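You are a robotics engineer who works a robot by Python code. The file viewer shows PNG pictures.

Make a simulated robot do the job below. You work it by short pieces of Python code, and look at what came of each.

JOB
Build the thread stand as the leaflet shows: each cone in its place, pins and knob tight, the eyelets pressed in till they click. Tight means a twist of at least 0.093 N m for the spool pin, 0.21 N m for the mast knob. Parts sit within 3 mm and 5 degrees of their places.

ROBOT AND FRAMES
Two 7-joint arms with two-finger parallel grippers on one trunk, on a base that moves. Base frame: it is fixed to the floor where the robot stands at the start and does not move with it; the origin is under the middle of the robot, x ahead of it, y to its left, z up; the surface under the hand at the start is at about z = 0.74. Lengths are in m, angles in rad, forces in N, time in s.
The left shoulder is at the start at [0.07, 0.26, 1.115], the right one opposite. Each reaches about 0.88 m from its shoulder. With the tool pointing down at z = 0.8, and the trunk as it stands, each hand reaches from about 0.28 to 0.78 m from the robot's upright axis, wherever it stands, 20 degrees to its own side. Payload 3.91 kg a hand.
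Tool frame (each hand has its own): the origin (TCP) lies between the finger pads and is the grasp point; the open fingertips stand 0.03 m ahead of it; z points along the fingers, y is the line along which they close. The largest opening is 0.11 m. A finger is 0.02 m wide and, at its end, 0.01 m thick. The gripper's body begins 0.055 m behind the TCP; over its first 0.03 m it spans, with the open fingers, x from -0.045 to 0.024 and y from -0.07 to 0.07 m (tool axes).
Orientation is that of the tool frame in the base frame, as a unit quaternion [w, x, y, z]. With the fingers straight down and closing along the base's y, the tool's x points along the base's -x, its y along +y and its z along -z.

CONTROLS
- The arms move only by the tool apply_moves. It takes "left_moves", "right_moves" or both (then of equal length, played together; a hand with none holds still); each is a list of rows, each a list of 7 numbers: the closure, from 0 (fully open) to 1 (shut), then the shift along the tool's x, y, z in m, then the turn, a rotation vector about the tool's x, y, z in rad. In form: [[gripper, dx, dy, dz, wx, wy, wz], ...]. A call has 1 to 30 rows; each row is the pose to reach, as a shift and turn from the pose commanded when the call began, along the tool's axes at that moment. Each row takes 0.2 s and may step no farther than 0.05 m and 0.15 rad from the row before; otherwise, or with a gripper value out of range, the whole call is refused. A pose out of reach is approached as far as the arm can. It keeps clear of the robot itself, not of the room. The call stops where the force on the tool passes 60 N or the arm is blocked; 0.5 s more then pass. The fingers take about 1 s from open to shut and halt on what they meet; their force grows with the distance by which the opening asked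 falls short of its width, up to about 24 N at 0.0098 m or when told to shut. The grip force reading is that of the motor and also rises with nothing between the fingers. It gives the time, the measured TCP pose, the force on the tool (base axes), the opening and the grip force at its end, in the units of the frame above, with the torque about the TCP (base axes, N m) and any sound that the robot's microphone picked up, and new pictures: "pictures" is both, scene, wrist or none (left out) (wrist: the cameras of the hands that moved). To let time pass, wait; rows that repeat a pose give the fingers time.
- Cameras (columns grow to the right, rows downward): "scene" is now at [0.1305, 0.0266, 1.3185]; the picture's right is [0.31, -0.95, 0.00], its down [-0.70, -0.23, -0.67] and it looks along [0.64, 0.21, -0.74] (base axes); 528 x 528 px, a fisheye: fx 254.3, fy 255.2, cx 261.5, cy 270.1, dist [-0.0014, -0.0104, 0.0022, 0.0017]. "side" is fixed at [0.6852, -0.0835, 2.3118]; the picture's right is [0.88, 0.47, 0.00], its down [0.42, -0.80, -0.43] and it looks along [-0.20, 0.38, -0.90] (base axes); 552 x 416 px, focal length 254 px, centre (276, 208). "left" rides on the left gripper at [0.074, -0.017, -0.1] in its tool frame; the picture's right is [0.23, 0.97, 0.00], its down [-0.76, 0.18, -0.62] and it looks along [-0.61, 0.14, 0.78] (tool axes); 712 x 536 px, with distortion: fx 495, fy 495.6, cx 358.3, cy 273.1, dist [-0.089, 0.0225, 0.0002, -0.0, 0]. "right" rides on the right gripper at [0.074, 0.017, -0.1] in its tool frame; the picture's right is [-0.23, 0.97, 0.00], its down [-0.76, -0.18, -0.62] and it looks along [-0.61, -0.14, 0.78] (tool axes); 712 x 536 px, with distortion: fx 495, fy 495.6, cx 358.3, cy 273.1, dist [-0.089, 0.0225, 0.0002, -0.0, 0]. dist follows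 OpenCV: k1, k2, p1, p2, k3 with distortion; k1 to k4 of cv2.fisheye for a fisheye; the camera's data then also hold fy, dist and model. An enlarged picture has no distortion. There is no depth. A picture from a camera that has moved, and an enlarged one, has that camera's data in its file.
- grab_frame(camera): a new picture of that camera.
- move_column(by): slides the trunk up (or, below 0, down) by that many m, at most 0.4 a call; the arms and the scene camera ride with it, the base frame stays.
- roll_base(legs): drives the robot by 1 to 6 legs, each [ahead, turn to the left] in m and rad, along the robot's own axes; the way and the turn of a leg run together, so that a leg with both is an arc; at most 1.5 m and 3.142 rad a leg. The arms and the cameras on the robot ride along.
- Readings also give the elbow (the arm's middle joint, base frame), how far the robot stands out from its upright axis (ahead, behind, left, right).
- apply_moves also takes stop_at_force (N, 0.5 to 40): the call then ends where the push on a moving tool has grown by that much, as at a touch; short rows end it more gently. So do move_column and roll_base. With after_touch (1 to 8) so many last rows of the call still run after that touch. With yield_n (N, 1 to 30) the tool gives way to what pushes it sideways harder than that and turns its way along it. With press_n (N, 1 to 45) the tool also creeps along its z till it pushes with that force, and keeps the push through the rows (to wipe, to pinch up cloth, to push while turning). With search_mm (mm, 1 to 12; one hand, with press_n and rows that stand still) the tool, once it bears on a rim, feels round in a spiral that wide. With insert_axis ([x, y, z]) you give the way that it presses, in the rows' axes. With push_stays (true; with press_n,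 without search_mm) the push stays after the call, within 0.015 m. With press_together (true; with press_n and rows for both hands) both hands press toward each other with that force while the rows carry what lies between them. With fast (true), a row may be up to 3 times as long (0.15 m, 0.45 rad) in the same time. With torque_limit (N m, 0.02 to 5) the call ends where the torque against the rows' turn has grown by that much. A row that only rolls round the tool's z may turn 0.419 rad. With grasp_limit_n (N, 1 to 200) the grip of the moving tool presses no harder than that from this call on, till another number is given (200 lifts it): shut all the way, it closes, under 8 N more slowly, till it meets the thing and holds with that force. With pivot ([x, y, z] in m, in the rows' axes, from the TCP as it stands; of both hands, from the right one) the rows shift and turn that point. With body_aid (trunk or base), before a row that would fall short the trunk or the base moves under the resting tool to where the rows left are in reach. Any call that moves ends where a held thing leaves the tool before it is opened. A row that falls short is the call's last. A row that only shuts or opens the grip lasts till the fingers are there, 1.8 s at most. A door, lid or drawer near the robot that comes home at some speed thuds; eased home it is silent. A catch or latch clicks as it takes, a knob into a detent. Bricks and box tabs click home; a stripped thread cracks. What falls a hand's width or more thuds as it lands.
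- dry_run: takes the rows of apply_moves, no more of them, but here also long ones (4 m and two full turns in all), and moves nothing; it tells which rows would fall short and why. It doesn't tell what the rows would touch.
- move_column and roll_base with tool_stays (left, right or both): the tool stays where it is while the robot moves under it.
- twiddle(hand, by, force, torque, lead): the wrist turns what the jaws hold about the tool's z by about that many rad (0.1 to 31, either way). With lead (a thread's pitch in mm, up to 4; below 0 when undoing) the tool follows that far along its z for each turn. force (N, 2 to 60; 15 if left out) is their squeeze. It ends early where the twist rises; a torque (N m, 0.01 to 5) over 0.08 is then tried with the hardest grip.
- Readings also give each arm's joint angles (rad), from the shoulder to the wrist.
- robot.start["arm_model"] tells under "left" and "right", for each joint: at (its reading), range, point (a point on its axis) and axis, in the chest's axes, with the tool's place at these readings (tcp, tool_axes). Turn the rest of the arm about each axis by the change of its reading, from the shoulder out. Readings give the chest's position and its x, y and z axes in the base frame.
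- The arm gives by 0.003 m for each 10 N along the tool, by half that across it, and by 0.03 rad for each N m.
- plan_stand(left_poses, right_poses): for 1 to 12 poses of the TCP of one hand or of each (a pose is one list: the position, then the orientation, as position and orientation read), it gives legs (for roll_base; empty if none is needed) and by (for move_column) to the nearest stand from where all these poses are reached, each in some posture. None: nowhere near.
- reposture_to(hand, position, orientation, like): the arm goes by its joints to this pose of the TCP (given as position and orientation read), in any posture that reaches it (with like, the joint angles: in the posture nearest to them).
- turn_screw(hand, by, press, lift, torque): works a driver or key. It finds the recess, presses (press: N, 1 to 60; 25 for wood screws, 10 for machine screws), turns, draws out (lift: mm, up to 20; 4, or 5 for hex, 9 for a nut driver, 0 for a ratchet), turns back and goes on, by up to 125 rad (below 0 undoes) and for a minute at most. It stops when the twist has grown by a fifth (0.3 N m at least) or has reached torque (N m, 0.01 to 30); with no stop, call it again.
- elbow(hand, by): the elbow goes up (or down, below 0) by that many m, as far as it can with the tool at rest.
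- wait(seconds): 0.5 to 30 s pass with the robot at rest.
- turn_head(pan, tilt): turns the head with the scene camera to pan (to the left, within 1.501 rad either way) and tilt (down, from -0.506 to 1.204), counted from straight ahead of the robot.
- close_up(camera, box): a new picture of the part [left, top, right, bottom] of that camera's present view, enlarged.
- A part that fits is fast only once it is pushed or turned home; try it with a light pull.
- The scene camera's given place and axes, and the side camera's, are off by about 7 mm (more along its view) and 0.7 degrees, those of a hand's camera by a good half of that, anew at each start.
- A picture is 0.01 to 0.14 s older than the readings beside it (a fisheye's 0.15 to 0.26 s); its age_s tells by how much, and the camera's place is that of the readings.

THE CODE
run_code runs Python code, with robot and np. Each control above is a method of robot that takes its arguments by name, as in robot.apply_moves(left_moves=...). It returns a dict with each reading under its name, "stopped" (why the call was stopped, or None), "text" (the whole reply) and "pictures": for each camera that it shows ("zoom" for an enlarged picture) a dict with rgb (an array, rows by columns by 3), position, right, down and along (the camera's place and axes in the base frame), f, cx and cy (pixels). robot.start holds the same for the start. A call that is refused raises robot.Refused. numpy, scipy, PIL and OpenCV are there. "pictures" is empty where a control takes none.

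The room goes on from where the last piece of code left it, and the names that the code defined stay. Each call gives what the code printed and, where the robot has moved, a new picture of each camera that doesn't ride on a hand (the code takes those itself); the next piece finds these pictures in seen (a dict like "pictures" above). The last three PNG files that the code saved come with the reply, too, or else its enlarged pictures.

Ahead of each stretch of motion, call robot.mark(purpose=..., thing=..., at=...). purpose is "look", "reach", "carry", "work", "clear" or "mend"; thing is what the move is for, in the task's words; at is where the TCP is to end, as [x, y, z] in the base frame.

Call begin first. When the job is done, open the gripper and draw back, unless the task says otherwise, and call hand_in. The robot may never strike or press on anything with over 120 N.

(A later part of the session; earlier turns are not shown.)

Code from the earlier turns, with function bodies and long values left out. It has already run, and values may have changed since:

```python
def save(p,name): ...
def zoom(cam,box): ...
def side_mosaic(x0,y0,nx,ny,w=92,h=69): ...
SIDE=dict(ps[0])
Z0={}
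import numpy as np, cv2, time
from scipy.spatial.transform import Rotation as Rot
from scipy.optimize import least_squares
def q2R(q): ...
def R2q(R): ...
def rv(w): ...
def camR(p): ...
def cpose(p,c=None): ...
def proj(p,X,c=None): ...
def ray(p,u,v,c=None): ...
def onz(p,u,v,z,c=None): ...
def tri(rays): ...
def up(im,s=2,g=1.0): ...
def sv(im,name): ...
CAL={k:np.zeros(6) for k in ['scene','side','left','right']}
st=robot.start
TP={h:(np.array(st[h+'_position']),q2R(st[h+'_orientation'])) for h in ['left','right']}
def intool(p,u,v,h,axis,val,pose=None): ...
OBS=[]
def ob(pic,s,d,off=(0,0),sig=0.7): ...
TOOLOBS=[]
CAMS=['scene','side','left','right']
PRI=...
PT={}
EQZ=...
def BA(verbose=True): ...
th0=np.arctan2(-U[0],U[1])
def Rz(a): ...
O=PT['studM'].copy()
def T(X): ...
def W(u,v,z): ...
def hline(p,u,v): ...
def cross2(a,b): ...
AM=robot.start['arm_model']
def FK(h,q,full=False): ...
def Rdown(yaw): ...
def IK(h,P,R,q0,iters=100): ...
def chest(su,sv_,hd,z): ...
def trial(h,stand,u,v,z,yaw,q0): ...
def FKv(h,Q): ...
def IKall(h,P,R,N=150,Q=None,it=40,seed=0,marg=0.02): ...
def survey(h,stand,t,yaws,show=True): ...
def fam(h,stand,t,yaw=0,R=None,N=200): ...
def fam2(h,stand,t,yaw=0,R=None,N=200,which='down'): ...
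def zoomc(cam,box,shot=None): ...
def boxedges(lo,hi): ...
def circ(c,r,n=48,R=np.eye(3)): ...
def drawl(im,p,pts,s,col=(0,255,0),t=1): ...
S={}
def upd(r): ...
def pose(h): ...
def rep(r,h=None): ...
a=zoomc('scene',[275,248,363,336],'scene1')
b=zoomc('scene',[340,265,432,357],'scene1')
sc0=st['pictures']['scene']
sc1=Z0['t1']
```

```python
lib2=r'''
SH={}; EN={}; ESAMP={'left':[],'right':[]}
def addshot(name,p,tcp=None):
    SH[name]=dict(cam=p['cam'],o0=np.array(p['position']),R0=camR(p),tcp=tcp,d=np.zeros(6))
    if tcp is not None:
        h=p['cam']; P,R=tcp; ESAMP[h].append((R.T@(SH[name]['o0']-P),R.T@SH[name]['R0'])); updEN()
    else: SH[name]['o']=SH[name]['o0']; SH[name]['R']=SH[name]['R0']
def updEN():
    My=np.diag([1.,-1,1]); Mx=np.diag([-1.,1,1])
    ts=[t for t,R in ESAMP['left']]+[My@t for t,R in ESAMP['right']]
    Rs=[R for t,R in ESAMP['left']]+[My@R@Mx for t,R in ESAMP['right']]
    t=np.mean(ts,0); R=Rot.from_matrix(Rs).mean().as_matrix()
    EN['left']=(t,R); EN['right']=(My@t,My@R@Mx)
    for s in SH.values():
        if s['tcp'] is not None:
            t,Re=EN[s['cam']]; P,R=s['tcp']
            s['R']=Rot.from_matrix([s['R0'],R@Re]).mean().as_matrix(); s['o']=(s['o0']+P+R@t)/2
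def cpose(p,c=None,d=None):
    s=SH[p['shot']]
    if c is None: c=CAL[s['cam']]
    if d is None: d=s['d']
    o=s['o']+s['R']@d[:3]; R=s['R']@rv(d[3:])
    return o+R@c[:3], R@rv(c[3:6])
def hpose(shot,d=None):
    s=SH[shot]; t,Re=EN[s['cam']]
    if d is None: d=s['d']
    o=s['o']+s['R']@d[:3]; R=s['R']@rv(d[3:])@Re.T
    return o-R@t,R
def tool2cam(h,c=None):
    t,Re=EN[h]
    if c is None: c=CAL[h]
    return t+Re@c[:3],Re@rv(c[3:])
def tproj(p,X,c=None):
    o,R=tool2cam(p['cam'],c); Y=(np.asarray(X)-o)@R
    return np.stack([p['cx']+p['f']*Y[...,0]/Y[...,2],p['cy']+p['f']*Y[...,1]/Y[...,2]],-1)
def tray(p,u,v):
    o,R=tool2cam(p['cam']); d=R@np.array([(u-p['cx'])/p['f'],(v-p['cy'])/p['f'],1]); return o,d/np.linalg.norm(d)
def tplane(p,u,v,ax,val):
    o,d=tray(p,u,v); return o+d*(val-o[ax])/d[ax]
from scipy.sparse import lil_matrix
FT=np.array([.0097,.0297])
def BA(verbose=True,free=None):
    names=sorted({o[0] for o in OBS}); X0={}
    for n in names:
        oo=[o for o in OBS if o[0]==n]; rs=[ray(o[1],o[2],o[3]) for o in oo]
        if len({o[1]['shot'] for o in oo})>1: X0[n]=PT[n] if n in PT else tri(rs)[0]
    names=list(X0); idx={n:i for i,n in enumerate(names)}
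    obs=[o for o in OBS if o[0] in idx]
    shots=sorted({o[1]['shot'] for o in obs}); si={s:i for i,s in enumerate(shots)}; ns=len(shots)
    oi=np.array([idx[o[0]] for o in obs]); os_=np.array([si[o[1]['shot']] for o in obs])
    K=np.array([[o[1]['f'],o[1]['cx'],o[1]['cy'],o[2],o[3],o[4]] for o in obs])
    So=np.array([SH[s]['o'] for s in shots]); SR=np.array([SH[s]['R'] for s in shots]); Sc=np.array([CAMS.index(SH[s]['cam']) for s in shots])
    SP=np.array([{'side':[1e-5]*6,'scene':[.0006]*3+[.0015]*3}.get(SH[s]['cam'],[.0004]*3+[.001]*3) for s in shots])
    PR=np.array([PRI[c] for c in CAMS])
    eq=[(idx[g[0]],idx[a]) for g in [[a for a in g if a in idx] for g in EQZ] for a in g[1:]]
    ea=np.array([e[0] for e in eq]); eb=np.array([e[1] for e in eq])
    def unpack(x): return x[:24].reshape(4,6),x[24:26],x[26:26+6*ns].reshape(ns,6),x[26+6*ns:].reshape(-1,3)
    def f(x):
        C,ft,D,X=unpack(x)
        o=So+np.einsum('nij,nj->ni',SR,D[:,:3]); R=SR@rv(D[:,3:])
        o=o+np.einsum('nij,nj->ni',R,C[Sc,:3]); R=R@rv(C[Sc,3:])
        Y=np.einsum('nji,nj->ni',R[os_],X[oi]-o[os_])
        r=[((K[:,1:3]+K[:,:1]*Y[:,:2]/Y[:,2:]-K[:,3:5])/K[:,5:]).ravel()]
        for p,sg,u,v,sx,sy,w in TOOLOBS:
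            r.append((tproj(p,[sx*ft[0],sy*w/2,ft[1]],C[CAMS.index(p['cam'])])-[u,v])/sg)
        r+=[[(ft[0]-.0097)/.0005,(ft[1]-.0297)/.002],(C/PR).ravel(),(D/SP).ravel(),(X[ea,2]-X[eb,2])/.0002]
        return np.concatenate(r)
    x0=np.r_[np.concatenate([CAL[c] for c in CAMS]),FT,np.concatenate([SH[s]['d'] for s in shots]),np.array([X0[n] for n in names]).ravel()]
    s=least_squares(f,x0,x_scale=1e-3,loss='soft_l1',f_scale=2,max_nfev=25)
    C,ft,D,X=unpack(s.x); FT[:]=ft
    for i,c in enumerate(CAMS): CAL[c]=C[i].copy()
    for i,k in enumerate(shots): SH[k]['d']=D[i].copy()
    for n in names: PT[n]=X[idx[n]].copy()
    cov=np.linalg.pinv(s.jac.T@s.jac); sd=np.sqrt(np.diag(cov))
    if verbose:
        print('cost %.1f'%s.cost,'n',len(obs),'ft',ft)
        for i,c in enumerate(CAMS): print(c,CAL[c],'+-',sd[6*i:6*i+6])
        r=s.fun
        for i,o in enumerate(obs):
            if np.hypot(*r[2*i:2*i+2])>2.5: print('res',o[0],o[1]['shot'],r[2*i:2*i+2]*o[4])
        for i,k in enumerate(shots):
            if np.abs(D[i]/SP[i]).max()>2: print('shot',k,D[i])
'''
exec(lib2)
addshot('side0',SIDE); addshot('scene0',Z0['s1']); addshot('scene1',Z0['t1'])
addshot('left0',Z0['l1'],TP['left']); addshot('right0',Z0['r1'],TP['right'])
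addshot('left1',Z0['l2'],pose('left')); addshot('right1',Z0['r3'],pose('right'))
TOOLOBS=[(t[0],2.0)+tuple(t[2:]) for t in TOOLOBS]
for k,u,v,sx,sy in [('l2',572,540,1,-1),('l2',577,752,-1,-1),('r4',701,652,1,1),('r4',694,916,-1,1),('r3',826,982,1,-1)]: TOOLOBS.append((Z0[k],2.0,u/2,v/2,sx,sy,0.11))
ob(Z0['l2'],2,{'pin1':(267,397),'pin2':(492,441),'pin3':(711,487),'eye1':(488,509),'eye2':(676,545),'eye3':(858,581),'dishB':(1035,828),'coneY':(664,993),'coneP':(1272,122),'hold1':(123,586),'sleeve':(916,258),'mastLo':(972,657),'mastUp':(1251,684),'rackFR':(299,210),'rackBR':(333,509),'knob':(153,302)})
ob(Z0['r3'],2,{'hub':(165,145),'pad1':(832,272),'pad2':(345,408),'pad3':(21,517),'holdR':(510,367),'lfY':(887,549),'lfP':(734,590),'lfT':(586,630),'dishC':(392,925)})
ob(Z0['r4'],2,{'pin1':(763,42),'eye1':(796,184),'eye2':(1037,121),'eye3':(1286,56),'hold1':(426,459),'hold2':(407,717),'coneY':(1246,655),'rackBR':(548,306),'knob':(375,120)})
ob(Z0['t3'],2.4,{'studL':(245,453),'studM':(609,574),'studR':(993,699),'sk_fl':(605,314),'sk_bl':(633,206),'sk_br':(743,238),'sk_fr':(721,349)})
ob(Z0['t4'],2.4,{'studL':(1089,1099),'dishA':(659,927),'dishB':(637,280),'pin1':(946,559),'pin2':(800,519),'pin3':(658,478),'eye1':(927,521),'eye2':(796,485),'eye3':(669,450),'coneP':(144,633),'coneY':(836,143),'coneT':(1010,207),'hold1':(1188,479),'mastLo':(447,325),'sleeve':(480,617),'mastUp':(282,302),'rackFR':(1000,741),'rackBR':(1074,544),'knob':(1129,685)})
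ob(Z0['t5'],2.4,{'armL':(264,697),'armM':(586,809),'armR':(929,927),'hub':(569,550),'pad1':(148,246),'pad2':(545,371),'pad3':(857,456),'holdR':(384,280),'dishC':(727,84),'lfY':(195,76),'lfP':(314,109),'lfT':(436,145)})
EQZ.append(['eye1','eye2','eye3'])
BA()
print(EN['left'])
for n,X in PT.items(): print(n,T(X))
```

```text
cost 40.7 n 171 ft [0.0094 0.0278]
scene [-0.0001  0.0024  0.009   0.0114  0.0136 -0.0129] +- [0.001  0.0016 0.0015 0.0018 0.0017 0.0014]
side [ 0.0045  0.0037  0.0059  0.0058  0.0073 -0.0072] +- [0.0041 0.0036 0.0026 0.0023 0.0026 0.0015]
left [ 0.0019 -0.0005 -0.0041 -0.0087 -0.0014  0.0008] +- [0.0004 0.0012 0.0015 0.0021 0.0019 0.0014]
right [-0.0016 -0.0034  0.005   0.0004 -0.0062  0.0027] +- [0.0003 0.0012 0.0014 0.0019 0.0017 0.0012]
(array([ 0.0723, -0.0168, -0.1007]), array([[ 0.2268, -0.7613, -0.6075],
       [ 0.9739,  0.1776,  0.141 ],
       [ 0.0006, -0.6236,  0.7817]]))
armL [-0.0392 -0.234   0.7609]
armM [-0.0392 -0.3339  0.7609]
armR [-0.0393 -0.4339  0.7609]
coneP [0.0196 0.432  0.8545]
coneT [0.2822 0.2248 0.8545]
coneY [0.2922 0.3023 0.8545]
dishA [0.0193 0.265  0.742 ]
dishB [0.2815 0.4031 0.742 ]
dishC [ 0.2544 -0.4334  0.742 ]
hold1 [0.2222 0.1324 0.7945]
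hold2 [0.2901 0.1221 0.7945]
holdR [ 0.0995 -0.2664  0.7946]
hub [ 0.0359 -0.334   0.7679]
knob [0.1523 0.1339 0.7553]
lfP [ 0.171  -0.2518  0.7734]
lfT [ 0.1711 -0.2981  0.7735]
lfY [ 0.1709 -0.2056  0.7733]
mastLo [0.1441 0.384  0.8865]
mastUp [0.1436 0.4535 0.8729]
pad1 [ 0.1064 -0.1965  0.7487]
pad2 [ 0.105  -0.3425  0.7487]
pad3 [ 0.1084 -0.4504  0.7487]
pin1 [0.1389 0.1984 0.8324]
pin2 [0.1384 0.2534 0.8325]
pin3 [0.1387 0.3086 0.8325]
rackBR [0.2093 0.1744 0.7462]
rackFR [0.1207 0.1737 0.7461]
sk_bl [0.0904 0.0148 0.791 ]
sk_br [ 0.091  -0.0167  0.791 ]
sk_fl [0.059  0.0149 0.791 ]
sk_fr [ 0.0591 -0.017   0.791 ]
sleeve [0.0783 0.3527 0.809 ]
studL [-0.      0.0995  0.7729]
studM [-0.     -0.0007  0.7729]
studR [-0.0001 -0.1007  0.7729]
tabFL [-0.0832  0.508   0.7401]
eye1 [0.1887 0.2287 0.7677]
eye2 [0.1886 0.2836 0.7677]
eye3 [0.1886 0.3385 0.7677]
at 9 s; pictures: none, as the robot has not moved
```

```python
lib3=r'''
from scipy.spatial.transform import Slerp
from scipy.ndimage import map_coordinates, gaussian_filter
RT=Rz(th0); ZT=0.740
def Tv(X): return (np.asarray(X)-O)@RT
def boxpts(lo,hi,st=0.008):
    g=[np.linspace(a,b,max(2,int(np.ceil((b-a)/st))+1)) for a,b in zip(lo,hi)]
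    P=np.stack(np.meshgrid(*g,indexing='ij'),-1).reshape(-1,3)
    k=(np.isclose(P,lo)|np.isclose(P,hi)).any(1); return P[k]
_body=np.r_[boxpts((-.045,-.07,-.085),(.024,.07,-.055)),boxpts((-.045,-.06,-.115),(.03,.06,-.085))]
def handpts(h,w):
    t,Re=EN[h]; cam=boxpts((-.017,-.017,-.03),(.017,.017,.002))@Re.T+t
    f=np.r_[boxpts((-.0105,w/2,0.003),(.0105,w/2+.011,.03),.005),boxpts((-.0115,w/2,-.055),(.0115,w/2+.017,.003),.006)]
    return {'finger':np.r_[f,f*[1,-1,1]],'body':_body,'cam':cam}
def sdbox(P,lo,hi):
    lo=np.array(lo);hi=np.array(hi); q=np.abs(P-(lo+hi)/2)-(hi-lo)/2
    return np.linalg.norm(np.maximum(q,0),axis=1)+np.minimum(q.max(1),0)
def sdcyl(P,u,v,z0,z1,r0,r1=None):
    r1=r0 if r1 is None else r1
    r=r0+(r1-r0)*np.clip((P[:,2]-z0)/(z1-z0),0,1)
    q=np.c_[np.hypot(P[:,0]-u,P[:,1]-v)-r,np.abs(P[:,2]-(z0+z1)/2)-(z1-z0)/2]
    return np.linalg.norm(np.maximum(q,0),axis=1)+np.minimum(q.max(1),0)
def sdleaf(P):
    a=np.array([.155,.740]); b=np.array([.306,1.004]); L=np.linalg.norm(b-a); e=(b-a)/L; n=np.array([-e[1],e[0]])
    q=P[:,[0,2]]-a; return sdbox(np.c_[q@e,P[:,1],q@n],(0,-.341,-.006),(L,.081,.001))
OB={}
def sd(P,o):
    if o[0]=='box': return sdbox(P,*o[1:])
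    if o[0]=='cyl': return sdcyl(P,*o[1:])
    return sdleaf(P)
def chestpose(): return np.array(S['chest position']),np.array(S['chest axes']).T
def armspheres(h,q,C,RC):
    p,r,pts,ax=FKv(h,np.array([q])); pts=pts[0]; out=[]
    for a,b,r0,r1,n in [(pts[1],pts[3],.065,.07,7),(pts[3],pts[4],.06,.05,7)]:
        for s in np.linspace(0,1,n): out.append(np.r_[a+(b-a)*s,r0+(r1-r0)*s])
    out+=[np.r_[pts[3],.085],np.r_[pts[4],.06],np.r_[pts[5],.055],np.r_[pts[6],.045]]
    out=np.array(out); return Tv(C+out[:,:3]@RC.T),out[:,3]
def clearance(h,P,R,w,q=None,ch=None,skip=(),held=None):
    res={}
    G={k:Tv(P+v@R.T) for k,v in handpts(h,w).items()}
    if held is not None: G['held']=Tv(P+held@R.T)
    if q is not None: A,rad=armspheres(h,q,*(ch or chestpose()))
    for n,o in OB.items():
        if n in skip: continue
        for k,X in G.items(): res[(k,n)]=sd(X,o).min()
        if q is not None: res[('arm',n)]=(sd(A,o)-rad).min()
    return res
def simrows(h,poses,q0=None,ch=None):
    C,RC=ch or chestpose(); q=np.array(S[h+'_joint angles'] if q0 is None else q0,float); out=[]
    rg=np.array(AM[h]['range'])
    for P,R,w in poses:
        Pl=RC.T@(P-C); Rl=RC.T@R
        for k in range(25):
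            p,r,pts,axs=FKv(h,q[None]); e=np.r_[Pl-p[0],.3*Rot.from_matrix(Rl@r[0].T).as_rotvec()]
            if np.linalg.norm(e)<1e-4: break
            J=np.c_[np.cross(axs[0],p[0]-pts[0]),.3*axs[0]].T
            for rp in range(3):
                dq=J.T@np.linalg.solve(J@J.T+2e-4*np.eye(6),e)
                J=J*~(((q<=rg[:,0]+.0101)&(dq<0))|((q>=rg[:,1]-.0101)&(dq>0)))
            q=np.clip(q+dq/max(1,np.abs(dq).max()/.1),rg[:,0]+.01,rg[:,1]-.01)
        out.append((q.copy(),np.linalg.norm(e)))
    return out
def check(h,poses,skip=(),held=None,q0=None,ch=None,thr=0.015,qs=None):
    sim=qs or simrows(h,poses,q0,ch); worst={}
    for i,((P,R,w),(q,e)) in enumerate(zip(poses,sim)):
        for k,d in clearance(h,P,R,w,q,ch,skip,held).items():
            if k not in worst or d<worst[k][0]: worst[k]=(d,i)
    L=sorted((d,k,i) for k,(d,i) in worst.items() if d<(thr if k[0]!='arm' else .04))
    print(' check',h,len(poses),'rows; ik err max %.4f'%max(e for q,e in sim),'q end',sim[-1][0].round(2),'|',', '.join('%s-%s %.0fmm@%d'%(k[0],k[1],d*1e3,i) for d,k,i in L))
    return sim[-1][0]
def Rd(yaw,tilt=None):
    R=Rdown(np.radians(yaw))
    return R if tilt is None else RT@rv(np.radians(tilt))@RT.T@R
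def path(P0,R0,w0,wps,vmax=0.04,wmax=0.13,blend=0.03,vend=0.008,vstart=0.012,acc=0.014):
    # wps: (P,R or None,w or None[,blend]); corners are rounded, speed eased at both ends
    Ps=[np.array(P0)]+[np.array(x[0]) for x in wps]; n=len(Ps)
    seg=np.array([np.linalg.norm(Ps[i+1]-Ps[i]) for i in range(n-1)])+1e-6; cs=np.r_[0,np.cumsum(seg)]
    kR=[(0,R0)]+[(cs[i+1],x[1]) for i,x in enumerate(wps) if x[1] is not None]
    if kR[-1][0]<cs[-1]: kR.append((cs[-1],kR[-1][1]))
    kw=[(0,w0)]+[(cs[i+1],x[2]) for i,x in enumerate(wps) if x[2] is not None]
    s=np.linspace(0,cs[-1],1500); X=np.stack([np.interp(s,cs,[p[k] for p in Ps]) for k in range(3)],1)
    for i in range(1,n-1):
        b=wps[i-1][3] if len(wps[i-1])>3 else blend
        b0=min(b,seg[i-1]*(.5 if i>1 else .95)); b1=min(b,seg[i]*(.5 if i<n-2 else .95))
        k=(s>cs[i]-b0)&(s<cs[i]+b1)
        if not k.any(): continue
        t=((s[k]-(cs[i]-b0))/(b0+b1))[:,None]
        A=Ps[i]-(Ps[i]-Ps[i-1])/seg[i-1]*b0; B=Ps[i]+(Ps[i+1]-Ps[i])/seg[i]*b1
        X[k]=(1-t)**2*A+2*t*(1-t)*Ps[i]+t*t*B
    Rs=Slerp([k[0] for k in kR],Rot.from_matrix([k[1] for k in kR]))(s); ws=np.interp(s,[k[0] for k in kw],[k[1] for k in kw])
    ds=np.maximum(np.linalg.norm(np.diff(X,axis=0),axis=1),(Rs[1:]*Rs[:-1].inv()).magnitude()*vmax/wmax)+1e-9
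    c=np.r_[0,np.cumsum(ds)]; m=(c[1:]+c[:-1])/2
    v=np.minimum(vmax,np.minimum(np.sqrt(vstart**2+2*acc*m),np.sqrt(vend**2+2*acc*.6*(c[-1]-m))))
    tt=np.r_[0,np.cumsum(ds/v)]; N=max(1,int(np.ceil(tt[-1]-.05)))
    out=[]
    for j in range(1,N+1):
        i=min(len(s)-1,np.searchsorted(tt,tt[-1]*j/N-1e-9)); out.append((X[i],Rs[int(i)].as_matrix(),float(ws[i])))
    return out
CMD={}; WCMD={'left':0.11,'right':0.11}
def cur(h):
    P,R=CMD[h] if CMD.get(h) is not None else pose(h); return P,R,WCMD[h]
def torows(h,poses,base=None):
    P0,R0=base or cur(h)[:2]
    return [[float(np.clip(1-w/0.11,0,1))]+[float(x) for x in R0.T@(P-P0)]+[float(x) for x in Rot.from_matrix(R0.T@R).as_rotvec()] for P,R,w in poses]
def run(h,poses,quiet=False,**kw):
    n=len(poses); k=int(np.ceil(n/30)); r=None
    for j in range(k):
        ch=poses[j*n//k:(j+1)*n//k]
        r=upd(robot.apply_moves(**{h+'_moves':torows(h,ch)},**kw)); WCMD[h]=ch[-1][2]
        special=any(x in kw for x in('press_n','yield_n'))
        CMD[h]=None if (r['stopped'] or special) else (ch[-1][0],ch[-1][1])
        if r['stopped']: break
    if not quiet:
        rep(r,h); P,R=pose(h); print('    off cmd mm',(RT.T@(P-poses[-1][0])*1e3).round(1),'mrad',(RT.T@Rot.from_matrix(R@poses[-1][1].T).as_rotvec()*1e3).round(1))
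    return r
def mark(purpose,thing,P): robot.mark(purpose=purpose,thing=thing,at=[float(x) for x in P])
def gray(p):
    if 'g' not in p: p['g']=gaussian_filter(p['rgb'].astype(float),(1,1,0))
    return p['g']
def edges(p,uv,nrm,rng,pol=0):
    g=gray(p); s=np.arange(-rng,rng+.01,.25); XY=uv[:,None]+nrm[:,None]*s[None,:,None]-.5
    V=np.stack([map_coordinates(g[...,k],[XY[...,1],XY[...,0]],order=1,mode='nearest') for k in range(3)],-1)
    D=np.gradient(V,axis=1)*4; G=np.linalg.norm(D,axis=2) if pol==0 else pol*D.mean(2)
    i=G.argmax(1); gm=G.max(1); out=np.zeros(len(uv))
    for j in range(len(uv)):
        a=max(0,i[j]-6); b=min(len(s),i[j]+7); wgt=np.maximum(G[j,a:b]-.6*gm[j],0)+1e-9; out[j]=(wgt*s[a:b]).sum()/wgt.sum()
    H,Wd=g.shape[:2]; ok=(i>1)&(i<len(s)-2)&(uv[:,0]>rng)&(uv[:,0]<Wd-rng)&(uv[:,1]>rng)&(uv[:,1]<H-rng)
    return uv+nrm*out[:,None],gm*ok
def fitcirc(p,c,r,rng=8,pol=0,arc=None,fixr=False,tool=False,gmin=1.0,n=120,it=3,im=None,s=2,Rp=None):
    # circle in a plane of constant z (world, or tool frame). arc=(mid,half) degrees measured from the direction toward the camera
    c=np.array(c,float); pj=tproj if tool else proj; o=tool2cam(p['cam'])[0] if tool else cpose(p)[0]
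    Rp=np.eye(3) if Rp is None else Rp
    for k in range(it):
        dd=Rp.T@(o-c); a0=np.arctan2(dd[1],dd[0]); a=np.linspace(0,2*np.pi,n,endpoint=False) if arc is None else np.concatenate([np.radians(np.linspace(m-hf,m+hf,n//2)) for m,hf in (arc if isinstance(arc,list) else [arc])])
        D=np.c_[np.cos(a+a0),np.sin(a+a0),0*a]@Rp.T; Tn=np.c_[-np.sin(a+a0),np.cos(a+a0),0*a]@Rp.T
        uv=pj(p,c+r*D); t=pj(p,c+r*D+1e-5*Tn)-uv; nr=np.c_[t[:,1],-t[:,0]]; nr/=np.linalg.norm(nr,axis=1)[:,None]
        nr*=np.sign(((pj(p,c+(r+1e-5)*D)-uv)*nr).sum(1))[:,None]
        e,g=edges(p,uv,nr,rng if k==0 else max(3,rng/(k+1)),pol); ok=g>gmin
        X=[]
        for u,v in e[ok]:
            oo,d=(tray if tool else ray)(p,u,v); X.append(oo+d*((c-oo)@Rp[:,2])/(d@Rp[:,2]))
        X=(np.array(X)-c)@Rp; px=np.linalg.norm(o-c)/p['f']
        f=lambda x:np.hypot(X[:,0]-x[0],X[:,1]-x[1])-(r if fixr else x[2])
        so=least_squares(f,[0,0,r],loss='cauchy',f_scale=px*.7,x_scale=1e-3); c=c+Rp[:,:2]@so.x[:2]; r=r if fixr else so.x[2]
    inl=np.abs(so.fun)<1.5*px
    if im is not None:
        uv=pj(p,circ(c,r,90,Rp))*s-.5; cv2.polylines(im,[np.round(uv*16).astype(np.int32)],False,(0,255,0),1,cv2.LINE_AA,4)
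        for (u,v),g_ in zip(e[ok][::3],inl[::3]): cv2.circle(im,(int(u*s),int(v*s)),1,(255,0,0) if g_ else (0,80,255),-1)
    return c,r,int(inl.sum()),float(np.std(so.fun[inl]))
'''
exec(lib3)
def tp(n): return T(PT[n])
OB.update({'table':('box',(-.083,-.509,.70),(.355,.508,.740)),'backwall':('box',(.372,-2,0),(1,2,3)),'rwall':('box',(-2,-1,0),(1,-.523,3)),'frame':('box',(-.25,-1,0),(-.17,-.50,3)),'leaf':('leaf',),
 'plate':('box',(-.05,-.151,.74),(.05,.15,.754)),'socket':('box',(.059,-.017,.74),(.091,.015,.791)),'rack':('box',(.12,.174,.74),(.21,.48,.7465)),'redarm':('box',(-.05,-.446,.74),(.05,-.22,.768))})
for n,r0,r1,z1 in [('coneP',.034,.025,.8545),('coneT',.034,.025,.8545),('coneY',.034,.025,.8545),('dishA',.04,.04,.749),('dishB',.04,.04,.749),('dishC',.04,.04,.749),('hold1',.02,.015,.7945),('hold2',.02,.015,.7945),('holdR',.02,.015,.7945),('knob',.016,.016,.756),('mastLo',.0115,.0115,.8865),('mastUp',.0115,.0115,.873),('sleeve',.018,.018,.809),('pad1',.03,.03,.7487),('pad2',.03,.03,.7487),('pad3',.03,.03,.7487),('pin1',.006,.006,.8325),('pin2',.006,.006,.8325),('pin3',.006,.006,.8325),('eye1',.009,.009,.768),('eye2',.009,.009,.768),('eye3',.009,.009,.768),('studL',.003,.003,.773),('studM',.003,.003,.773),('studR',.003,.003,.773)]:
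    OB[n]=('cyl',tp(n)[0],tp(n)[1],.74,z1,r0,r1)
im=up(Z0['l1']['rgb'],2,1.5)
for z in [.748,.750]: print('dish far rim',z,fitcirc(Z0['l1'],[*PT['dishA'][:2],z],.039,pol=1,arc=(180,80),im=im))
print('dish near foot',fitcirc(Z0['l1'],[*PT['dishA'][:2],.740],.039,pol=1,arc=(0,70),im=im),PT['dishA'])
sv(im[250:620,550:950],'a.png')
im=up(Z0['r2']['rgb'],2,1.8)
for z in [.758,.760,.762]: print('boss',z,T(fitcirc(Z0['r2'],[*PT['studR'][:2],z],.0145,rng=5,pol=-1,im=im)[0]),fitcirc(Z0['r2'],[*PT['studR'][:2],z],.0145,rng=5,pol=-1)[1:])
sv(im[500:750,320:580],'b.png')
im=up(Z0['r1']['rgb'],2,1.3)
print('pad',fitcirc(Z0['r1'],PT['pad2'],.03,arc=(180,90),im=im),fitcirc(Z0['r1'],PT['pad2'],.007,rng=4,im=im))
print('hold',fitcirc(Z0['r1'],PT['holdR'],.0145,rng=5,im=im),fitcirc(Z0['r1'],PT['holdR'],.007,rng=4,im=im))
print('armhole',fitcirc(Z0['r1'],PT['armM'],.004,rng=4,im=im))
sv(im,'c.png')
```

```text
dish far rim 0.748 (array([0.5499, 0.4783, 0.748 ]), np.float64(0.03994317358774138), 60, 5.195164505725639e-05)
dish far rim 0.75 (array([0.5485, 0.478 , 0.75  ]), np.float64(0.03972313780115808), 60, 5.16602678319368e-05)
dish near foot (array([0.5507, 0.4786, 0.74  ]), np.float64(0.040056908620036726), 60, 6.137234711645064e-05) [0.5489 0.4784 0.742 ]
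boss 0.758 [ 0.0015 -0.1001  0.758 ] (np.float64(0.01387224590961526), 120, 7.83862312456667e-05)
boss 0.76 [ 0.0004 -0.1003  0.76  ] (np.float64(0.013800115848483237), 120, 7.800210431116233e-05)
boss 0.762 [-0.0006 -0.1006  0.762 ] (np.float64(0.013727962219937223), 120, 7.759218122641464e-05)
pad (array([ 0.7113, -0.1134,  0.7487]), np.float64(0.02890786800653542), 60, 4.756007884732343e-05) (array([ 0.7113, -0.1134,  0.7487]), np.float64(0.007038429403795903), 120, 2.942739448033323e-05)
hold (array([ 0.6964, -0.0385,  0.7946]), np.float64(0.014782351254829566), 116, 0.00010357591827615466) (array([ 0.6964, -0.0385,  0.7946]), np.float64(0.007053469173413483), 120, 3.394441392881345e-05)
armhole (array([ 0.5671, -0.1231,  0.7609]), np.float64(0.004314875090791393), 120, 3.788971224159602e-05)
at 9 s; pictures: a.png, b.png, c.png
```

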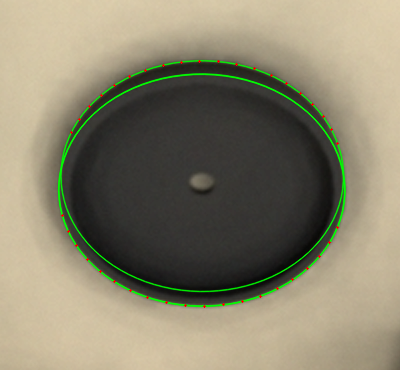

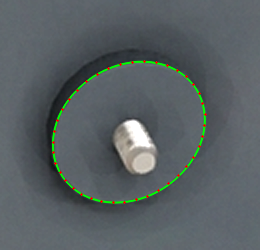

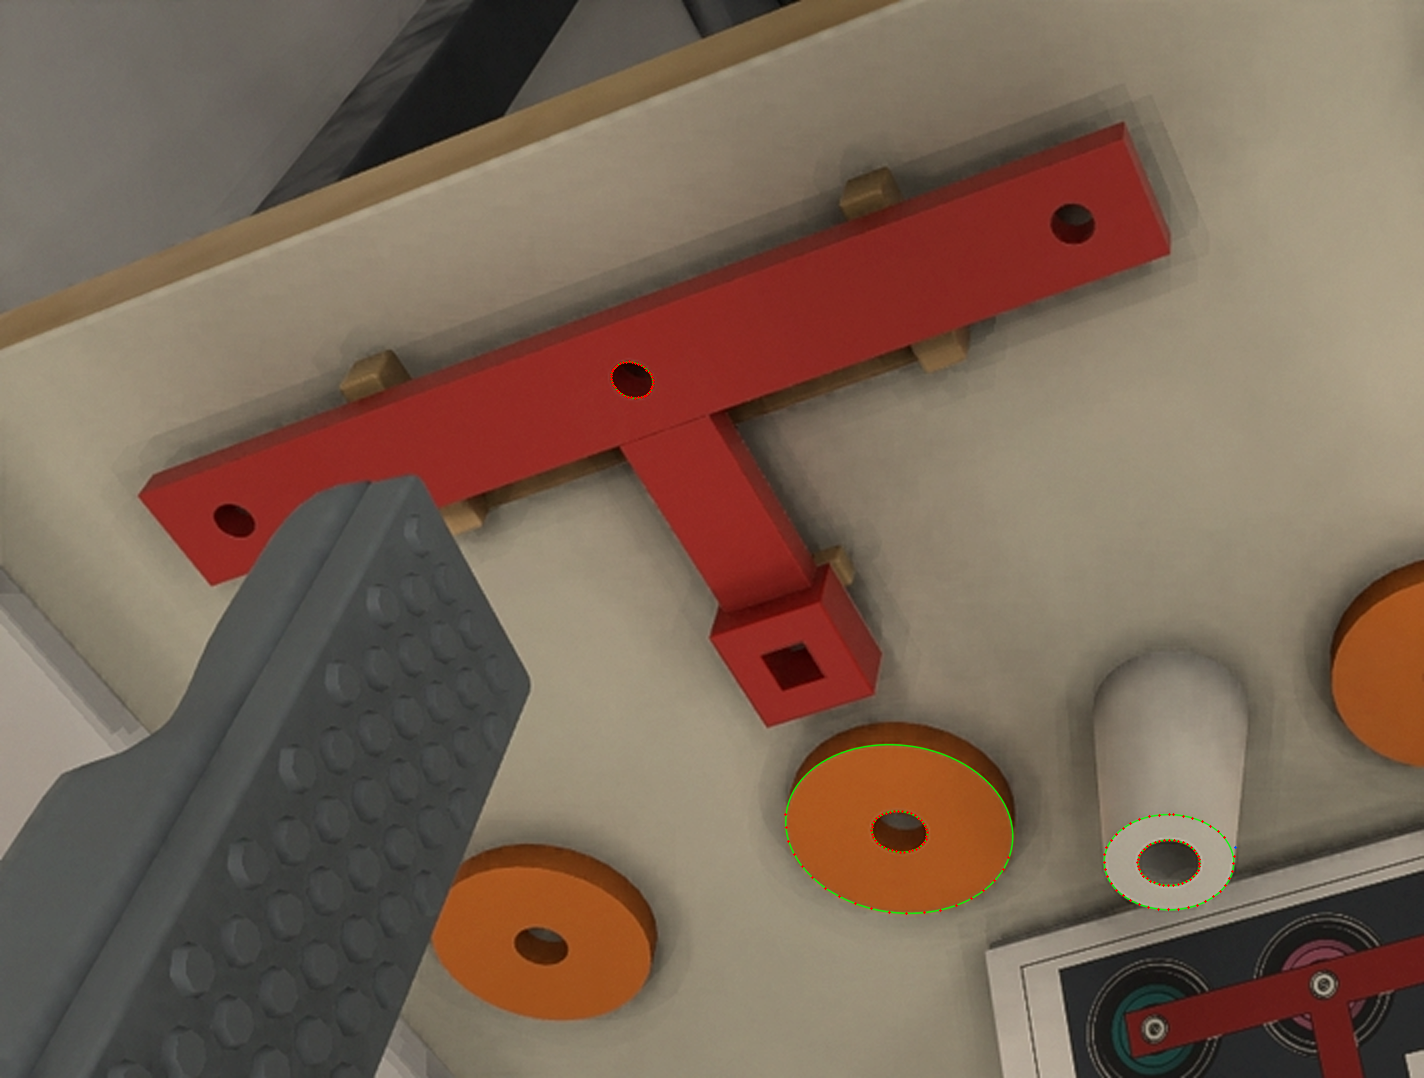

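```python
def bestq(h,P,R,famsel,ch=None):
    C,RC=ch or chestpose(); Q,E,m=IKall(h,RC.T@(P-C),RC.T@R,N=400)
    k=famsel(Q)
    if not k.any(): return None
    i=np.where(k)[0][m[k].argmax()]; return Q[i]
OUT=lambda Q:(Q[:,2]<-1.2)&(Q[:,1]<1.6); DOWN=lambda Q:(abs(Q[:,2])<1.0)&(Q[:,1]<1.2)
def jpath(h,q1,w=0.11,n=40):
    C,RC=chestpose(); q0=np.array(S[h+'_joint angles']); Q=np.linspace(q0,q1,n); p,r,pts,ax=FKv(h,Q)
    P=C+p@RC.T; poses=[(P[i],RC@r[i],w) for i in range(n)]
    d=(P[-1]-P[0]); d/=np.linalg.norm(d); dev=np.linalg.norm(np.cross(P-P[0],d),axis=1)
    print(h,'q1',q1.round(2),'dev',dev.max().round(3),'sink',(min(P[0,2],P[-1,2])-P[:,2].min()).round(3))
    print(Tv(P[::5]).round(2).tolist()); print(Tv(C+pts[::5,3]@RC.T).round(2).tolist())
    check(h,poses,qs=[(q,0) for q in Q],thr=0.06)
PL=W(0.019,0.265,0.87); qL=bestq('left',PL,Rd(-55),OUT); jpath('left',qL)
for tgt,tl in [((0.10,-0.38,0.90),-25),((0.05,-0.33,0.92),-25),((0.15,-0.42,0.86),-10)]:
    PRr=W(*tgt); qR=bestq('right',PRr,Rd(0,[0,tl,0]),DOWN); print(Rd(0,[0,tl,0])[:,2]); jpath('right',qR)
```

```text
left q1 [ 1.48  0.68 -2.14  2.12 -1.05 -0.37  1.98] dev 0.114 sink 0.001
[[0.01, 0.43, 1.19], [-0.01, 0.48, 1.14], [-0.03, 0.48, 1.08], [-0.03, 0.45, 1.01], [-0.03, 0.39, 0.95], [-0.02, 0.32, 0.91], [-0.02, 0.27, 0.89], [-0.0, 0.25, 0.87]]
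[[-0.19, 0.55, 1.52], [-0.25, 0.6, 1.46], [-0.27, 0.63, 1.39], [-0.26, 0.64, 1.31], [-0.23, 0.63, 1.24], [-0.16, 0.6, 1.2], [-0.09, 0.56, 1.19], [-0.03, 0.51, 1.21]]
 check left 40 rows; ik err max 0.0000 q end [ 1.48  0.68 -2.14  2.12 -1.05 -0.37  1.98] | finger-coneP 27mm@23, finger-sleeve 40mm@39, finger-pin3 56mm@39
[ 0.4192  0.0537 -0.9063]
right q1 [ 0.7   1.03 -0.94  2.03 -1.24 -0.74  2.22] dev 0.097 sink 0.0
[[0.09, 0.02, 1.23], [0.11, 0.01, 1.19], [0.13, -0.01, 1.15], [0.15, -0.04, 1.11], [0.16, -0.09, 1.06], [0.17, -0.15, 1.01], [0.16, -0.22, 0.96], [0.13, -0.31, 0.92]]
[[0.0, -0.22, 1.52], [0.04, -0.27, 1.46], [0.06, -0.32, 1.39], [0.06, -0.37, 1.32], [0.04, -0.42, 1.26], [0.0, -0.47, 1.2], [-0.05, -0.51, 1.16], [-0.1, -0.55, 1.14]]
 check right 40 rows; ik err max 0.0000 q end [ 0.7   1.03 -0.94  2.03 -1.24 -0.74  2.22] | arm-rwall -139mm@39, arm-frame -75mm@39, finger-leaf 39mm@32
[ 0.4192  0.0537 -0.9063]
right q1 [ 0.02 -0.16  0.34  2.3   0.01 -1.86 -0.4 ] dev 0.19 sink 0.0
[[0.09, 0.02, 1.23], [0.04, 0.13, 1.2], [-0.0, 0.22, 1.25], [0.01, 0.24, 1.34], [0.1, 0.17, 1.4], [0.21, 0.04, 1.36], [0.25, -0.12, 1.22], [0.18, -0.26, 1.04]]
[[0.0, -0.22, 1.52], [0.05, -0.21, 1.43], [0.07, -0.21, 1.34], [0.07, -0.21, 1.24], [0.04, -0.21, 1.15], [-0.01, -0.21, 1.06], [-0.08, -0.21, 0.99], [-0.18, -0.21, 0.94]]
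 check right 40 rows; ik err max 0.0000 q end [ 0.02 -0.16  0.34  2.3   0.01 -1.86 -0.4 ] | 
[ 0.1722  0.0221 -0.9848]
right q1 [ 0.33  0.07  0.36  1.67  0.04 -1.84 -0.43] dev 0.303 sink 0.0
[[0.09, 0.02, 1.23], [0.08, 0.13, 1.23], [0.09, 0.21, 1.29], [0.15, 0.21, 1.37], [0.26, 0.12, 1.4], [0.36, -0.03, 1.33], [0.38, -0.21, 1.17], [0.29, -0.35, 0.98]]
[[0.0, -0.22, 1.52], [0.04, -0.22, 1.45], [0.07, -0.23, 1.37], [0.08, -0.24, 1.28], [0.07, -0.25, 1.2], [0.04, -0.27, 1.12], [-0.02, -0.28, 1.04], [-0.09, -0.29, 0.98]]
 check right 40 rows; ik err max 0.0000 q end [ 0.33  0.07  0.36  1.67  0.04 -1.84 -0.43] | finger-backwall -64mm@29, finger-leaf -3mm@34, body-backwall 9mm@31, finger-rwall 31mm@39, body-rwall 33mm@39, body-leaf 36mm@36, cam-backwall 50mm@27
at 9 s; pictures: none, as the robot has not moved
```

```python
C,RC=chestpose(); q0=np.array(S['right_joint angles'])
def segdev(P):
    d=P[-1]-P[0]; t=np.clip((P-P[0])@d/(d@d),0,1); return np.linalg.norm(P-P[0]-t[:,None]*d,axis=1).max()
res=[]
for u in [-0.03,0.02,0.07]:
  for v in [-0.3,-0.2,-0.1,0.0]:
    for z,tl in [(0.9,-20),(0.95,-35),(1.0,-50),(1.05,-65)]:
      for yaw in [0,40]:
        R=Rd(yaw,[0,tl,0]); Q,E,m=IKall('right',RC.T@(W(u,v,z)-C),RC.T@R,N=60,it=25)
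        for q,e,mm in zip(Q,E,m):
            el=T(C+RC@e)
            if abs(q[2])<1.2 and q[1]<1 and el[1]>-0.36 and el[2]<1.03 and mm>.1:
                p=FKv('right',np.linspace(q0,q,20))[0]; P=Tv(C+p@RC.T)
                res.append((segdev(P),np.linalg.norm(np.diff(P,axis=0),axis=1).sum(),P[:,0].max(),u,v,z,tl,yaw,q,el))
res.sort(key=lambda x:x[0]); seen_=set()
for x in res:
    if x[3:8] in seen_: continue
    seen_.add(x[3:8]); print(np.round(x[:3],3),x[3:8],x[8].round(2),x[9].round(2))
    if len(seen_)>14: break
```

```text
[0.175 0.489 0.108] (0.07, -0.1, 1.0, -50, 40) [ 0.34  0.22 -0.76  2.36 -0.71 -1.89  0.74] [-0.16 -0.33  0.95]
[0.183 0.513 0.106] (0.07, -0.1, 1.0, -50, 0) [ 0.28  0.15 -0.65  2.36 -0.85 -1.88  1.43] [-0.17 -0.3   0.94]
[0.196 0.876 0.217] (0.07, -0.2, 0.9, -20, 40) [ 0.14  0.25 -0.53  2.17  0.35 -1.88 -0.48] [-0.23 -0.34  0.93]
[0.203 0.898 0.213] (0.07, -0.2, 0.9, -20, 0) [ 0.09  0.16 -0.4   2.17  0.17 -1.87  0.26] [-0.24 -0.31  0.92]
[0.206 0.88  0.171] (0.02, -0.2, 0.9, -20, 40) [-0.05  0.14 -0.34  2.31 -0.01 -1.89 -0.33] [-0.29 -0.31  0.92]
[0.212 1.066 0.226] (0.07, -0.3, 0.95, -35, 40) [-0.02  0.23 -0.2   2.36  0.55 -1.72 -0.96] [-0.28 -0.35  0.93]
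[0.22  0.715 0.131] (0.07, -0.1, 0.95, -35, 40) [ 0.08 -0.19 -0.23  2.23 -1.04 -1.88  0.41] [-0.24 -0.19  0.93]
[0.223 0.636 0.15 ] (0.07, 0.0, 0.9, -20, 40) [ 0.27 -0.1  -0.71  1.88 -0.38 -1.91  0.35] [-0.18 -0.21  0.94]
[0.224 0.949 0.17 ] (0.02, -0.2, 0.9, -20, 0) [-0.09 -0.04 -0.14  2.31 -0.29 -1.89  0.37] [-0.3  -0.24  0.92]
[0.235 0.961 0.172] (0.07, -0.2, 0.95, -35, 40) [-0.02 -0.17  0.05  2.35 -0.64 -1.74 -0.22] [-0.28 -0.2   0.92]
[0.242 1.211 0.259] (0.07, -0.3, 0.9, -20, 0) [ 0.04 -0.1   0.21  2.19 -0.1  -1.87 -0.15] [-0.25 -0.23  0.92]
[0.247 1.013 0.176] (0.07, -0.2, 0.95, -35, 0) [-0.01 -0.28  0.16  2.35 -0.79 -1.74  0.47] [-0.27 -0.16  0.93]
[0.255 1.264 0.261] (0.07, -0.3, 0.9, -20, 40) [ 0.08 -0.23  0.38  2.19 -0.35 -1.87 -0.81] [-0.24 -0.19  0.93]
[0.26  1.278 0.232] (0.02, -0.3, 0.9, -20, 0) [-0.05 -0.22  0.33  2.32 -0.19 -1.88 -0.22] [-0.29 -0.19  0.92]
[0.27  1.321 0.234] (0.02, -0.3, 0.9, -20, 40) [-0.02 -0.3   0.43  2.32 -0.32 -1.88 -0.92] [-0.28 -0.16  0.93]
at 9 s; pictures: none, as the robot has not moved
```

```python
PL=W(0.019,0.265,0.895); qL=bestq('left',PL,Rd(-55),OUT); jpath('left',qL)
mark('reach','first black dish',W(0.019,0.265,0.772))
r=upd(robot.reposture_to(hand='left',position=[float(x) for x in PL],orientation=R2q(Rd(-55)),like=[float(x) for x in qL])); CMD['left']=(PL,Rd(-55)); rep(r,'left'); print(S['chest position'])
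NS=[2]
def shot(h):
    p=robot.grab_frame(camera=h)['pictures'][h]; p['cam']=h; nm='%s%d'%(h,NS[0]); NS[0]+=1; p['shot']=nm
    addshot(nm,p,pose(h) if h in('left','right') else None); LAST[h]=nm; FULL[h]=p; return p
LAST={}; FULL={}
def fullpix(p,X):
    o,R=cpose(p); Y=R.T@(np.asarray(X)-o); x,y=Y[0]/Y[2],Y[1]/Y[2]; r=np.hypot(x,y); k=p.get('dist')
    if p['cam']=='scene': t=np.arctan(r); s=t*(1+k[0]*t**2+k[1]*t**4+k[2]*t**6+k[3]*t**8)/max(r,1e-9)
    elif k is None: s=1
    else: s=1+k[0]*r*r+k[1]*r**4
    return np.array([p['cx']+p['f']*x*s,p['cy']+p['f']*y*s]),np.linalg.norm(Y)
def look(h,X,size):
    p=FULL[h]; (u,v),d=fullpix(p,X); H,Wd=p['rgb'].shape[:2]
    hw=min(Wd/2,max(Wd/12,size/2*p['f']/d*Wd/H)); hh=hw*H/Wd
    u=np.clip(u,hw,Wd-hw); v=np.clip(v,hh,H-hh)
    return zoomc(h,[float(u-hw),float(v-hh),float(u+hw),float(v+hh)],LAST[h])
p=shot('left'); sv(p['rgb'],'a.png')
z1=look('left',PT['dishA'],0.11); sv(up(z1['rgb'],2,1.5),'b.png')
```

```text
left q1 [ 1.52  0.7  -2.1   2.17 -1.11 -0.34  2.03] dev 0.114 sink 0.002
[[0.01, 0.43, 1.19], [-0.01, 0.48, 1.15], [-0.03, 0.48, 1.08], [-0.04, 0.45, 1.02], [-0.03, 0.39, 0.96], [-0.02, 0.32, 0.93], [-0.02, 0.27, 0.91], [-0.0, 0.25, 0.89]]
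[[-0.19, 0.55, 1.52], [-0.25, 0.6, 1.46], [-0.27, 0.62, 1.39], [-0.26, 0.64, 1.31], [-0.23, 0.63, 1.25], [-0.16, 0.6, 1.21], [-0.09, 0.57, 1.2], [-0.03, 0.52, 1.23]]
 check left 40 rows; ik err max 0.0000 q end [ 1.52  0.7  -2.1   2.17 -1.11 -0.34  2.03] | finger-coneP 38mm@23
t 12.8 stopped: None
  left T [0.02   0.2643 0.8945] yaw -55.1 zdir [ 0.0007 -0.0027 -1.    ] w 0.11 gf 0.0 F [1.1, 1.4, -1.0] M [-0.02, 0.0, 0.02]
    q [1.524, 0.702, -2.096, 2.176, -1.114, -0.335, 2.032] el [0.017 0.475 1.265]
[0.2008, 0.1651, 1.2948]
at 13 s; pictures: scene, side, a.png, b.png
```

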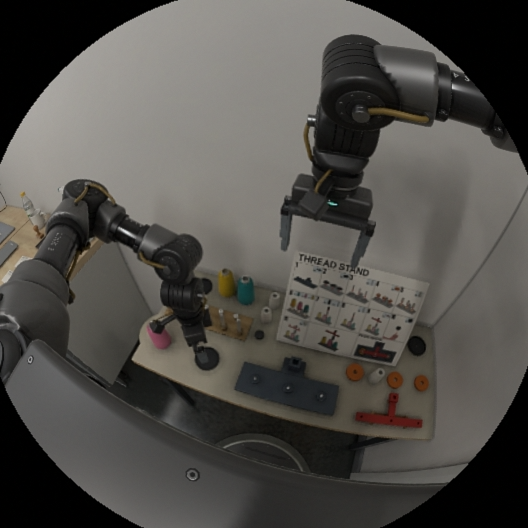

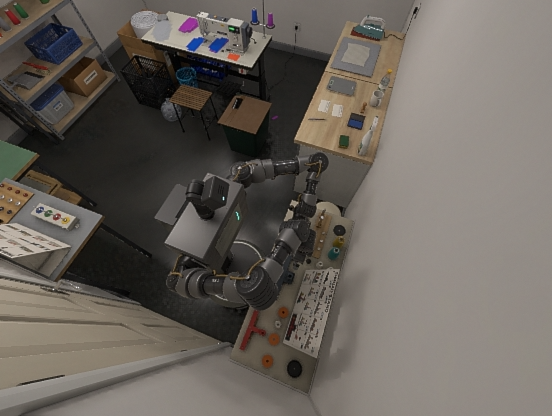

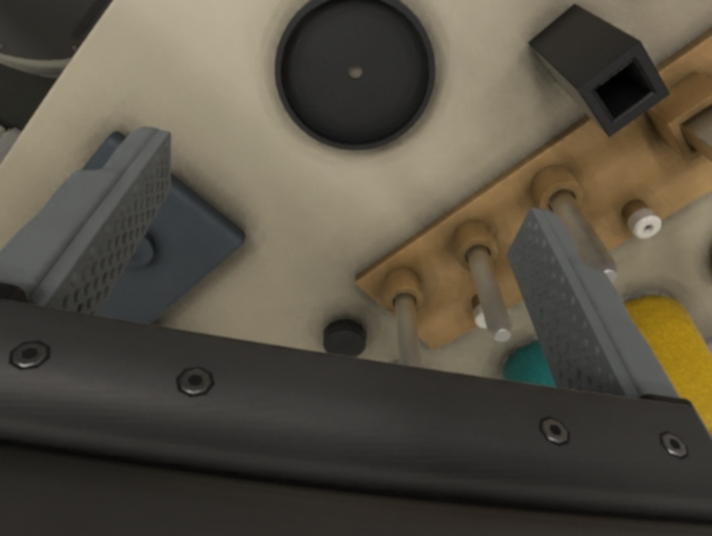

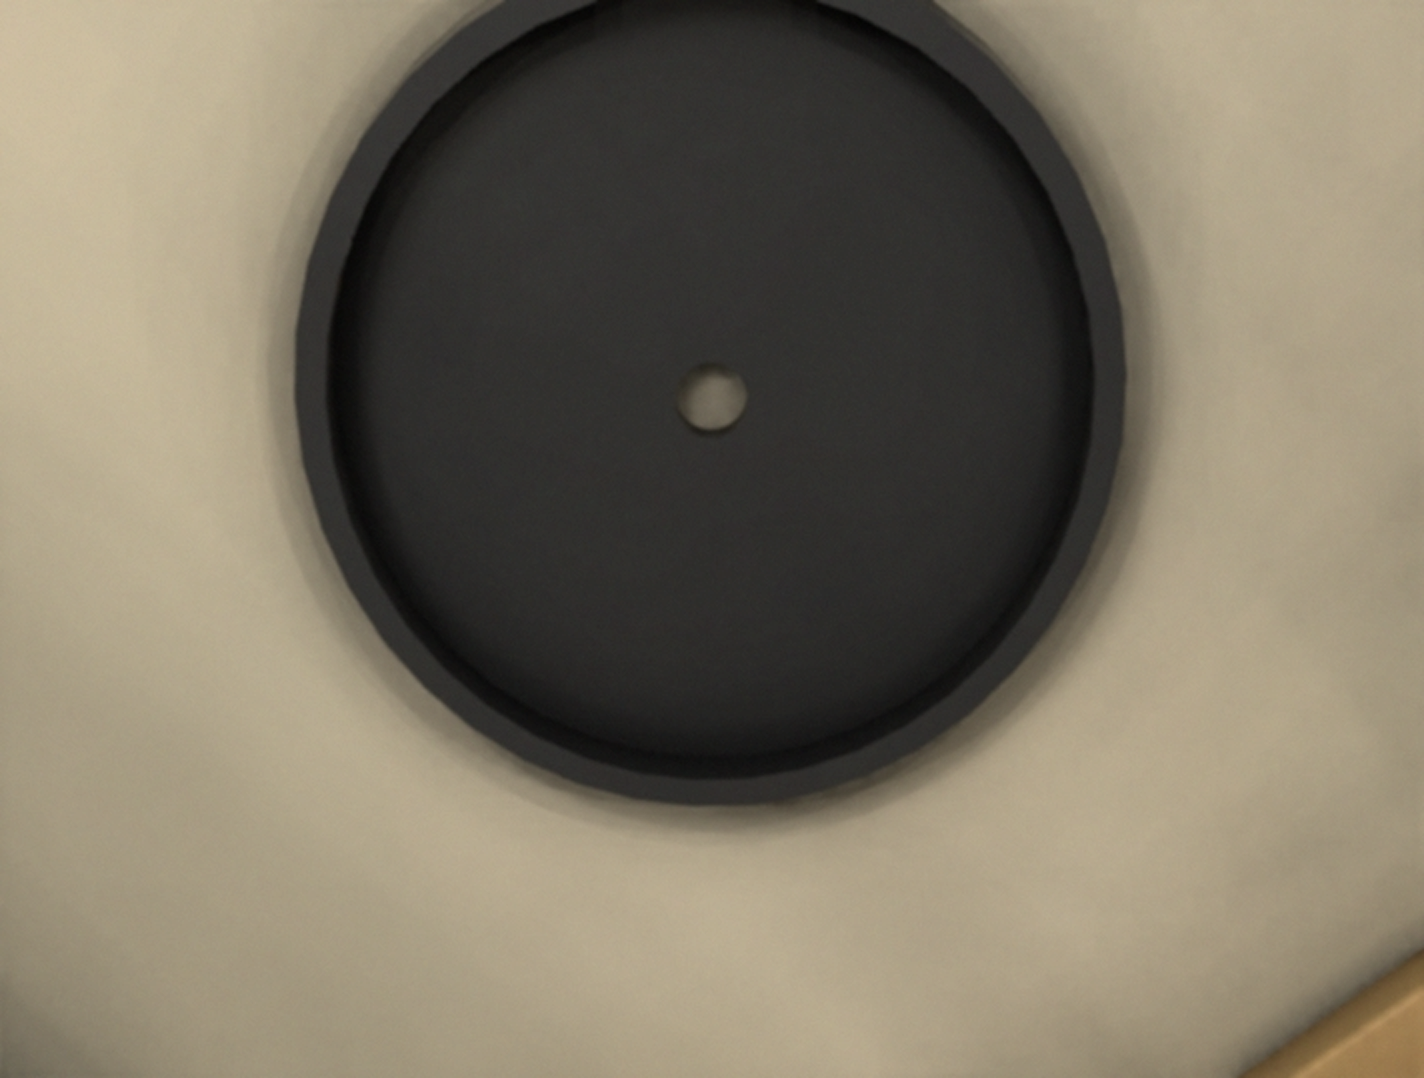

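```python
def obsfit(name,p,r,im=None,sig=0.7,X=None,add=True,**kw):
    X=PT[name] if X is None else X
    c,rr,n,e=fitcirc(p,X,r,im=im,**kw); uv=proj(p,c)
    print(name,'d mm',(RT.T@(c-X)*1e3).round(2),'r %.2f n %d e %.3f'%(rr*1e3,n,e*1e3))
    if add: OBS.append((name,p,uv[0],uv[1],sig*max(1,p['f']/1200)))
    return c
def tiles(ims,name,w=4):
    ims=list(ims); H=max(i.shape[0] for i in ims); Wd=max(i.shape[1] for i in ims); n=len(ims); w=min(w,n); rows=(n+w-1)//w
    A=np.zeros((H*rows,Wd*w,3),np.uint8)
    for k,i in enumerate(ims): A[k//w*H:k//w*H+i.shape[0],k%w*Wd:k%w*Wd+i.shape[1]]=i
    sv(A,name)
def obsmany(h,lst,name='a.png',g=1.4):
    ims=[]
    for nm,r,kw in lst:
        z=look(h,PT[nm],max(0.03,r*3)); im=up(z['rgb'],1,g); kw=dict(kw); kw.setdefault('rng',max(5,z['f']*0.0015/np.linalg.norm(cpose(z)[0]-PT[nm])))
        try: obsfit(nm,z,r,im=im,s=1,**kw)
        except Exception as e: print(nm,'fail',e)
        u,v=proj(z,PT[nm]); cv2.drawMarker(im,(int(u),int(v)),(255,0,255),cv2.MARKER_CROSS,10,1)
        u=int(np.clip(u,178,im.shape[1]-178)); v=int(np.clip(v,178,im.shape[0]-178)); ims.append(im[v-178:v+178,u-178:u+178])
    tiles(ims,name)
obsmany('left',[('dishA',.0034,dict(pol=-1)),('eye3',.0018,dict(pol=1)),('pin2',.0035,dict(pol=-1)),('knob',.014,dict(add=False))])
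print(fitcirc(z1,[*PT['dishA'][:2],.7495],.04,pol=1),fitcirc(z1,[*PT['dishA'][:2],.7495],.037,pol=1,rng=5))
z2=look('left',PT['sleeve'],.05); sv(up(z2['rgb'],2,2),'b.png')
```

```text
dishA d mm [-0.07 -0.09  0.  ] r 3.36 n 61 e 0.050
eye3 d mm [-0.16 -0.33  0.  ] r 1.46 n 120 e 0.021
pin2 d mm [ 1.38 -0.21  0.  ] r 3.93 n 104 e 0.039
knob d mm [ 0.75 -0.74  0.  ] r 14.93 n 60 e 0.052
(array([0.5491, 0.4781, 0.7495]), np.float64(0.03982080090320578), 99, 4.33741159157243e-05) (array([0.5491, 0.4781, 0.7495]), np.float64(0.03678792989771024), 108, 4.2092986786065366e-05)
at 13 s; pictures: a.png, b.png
```

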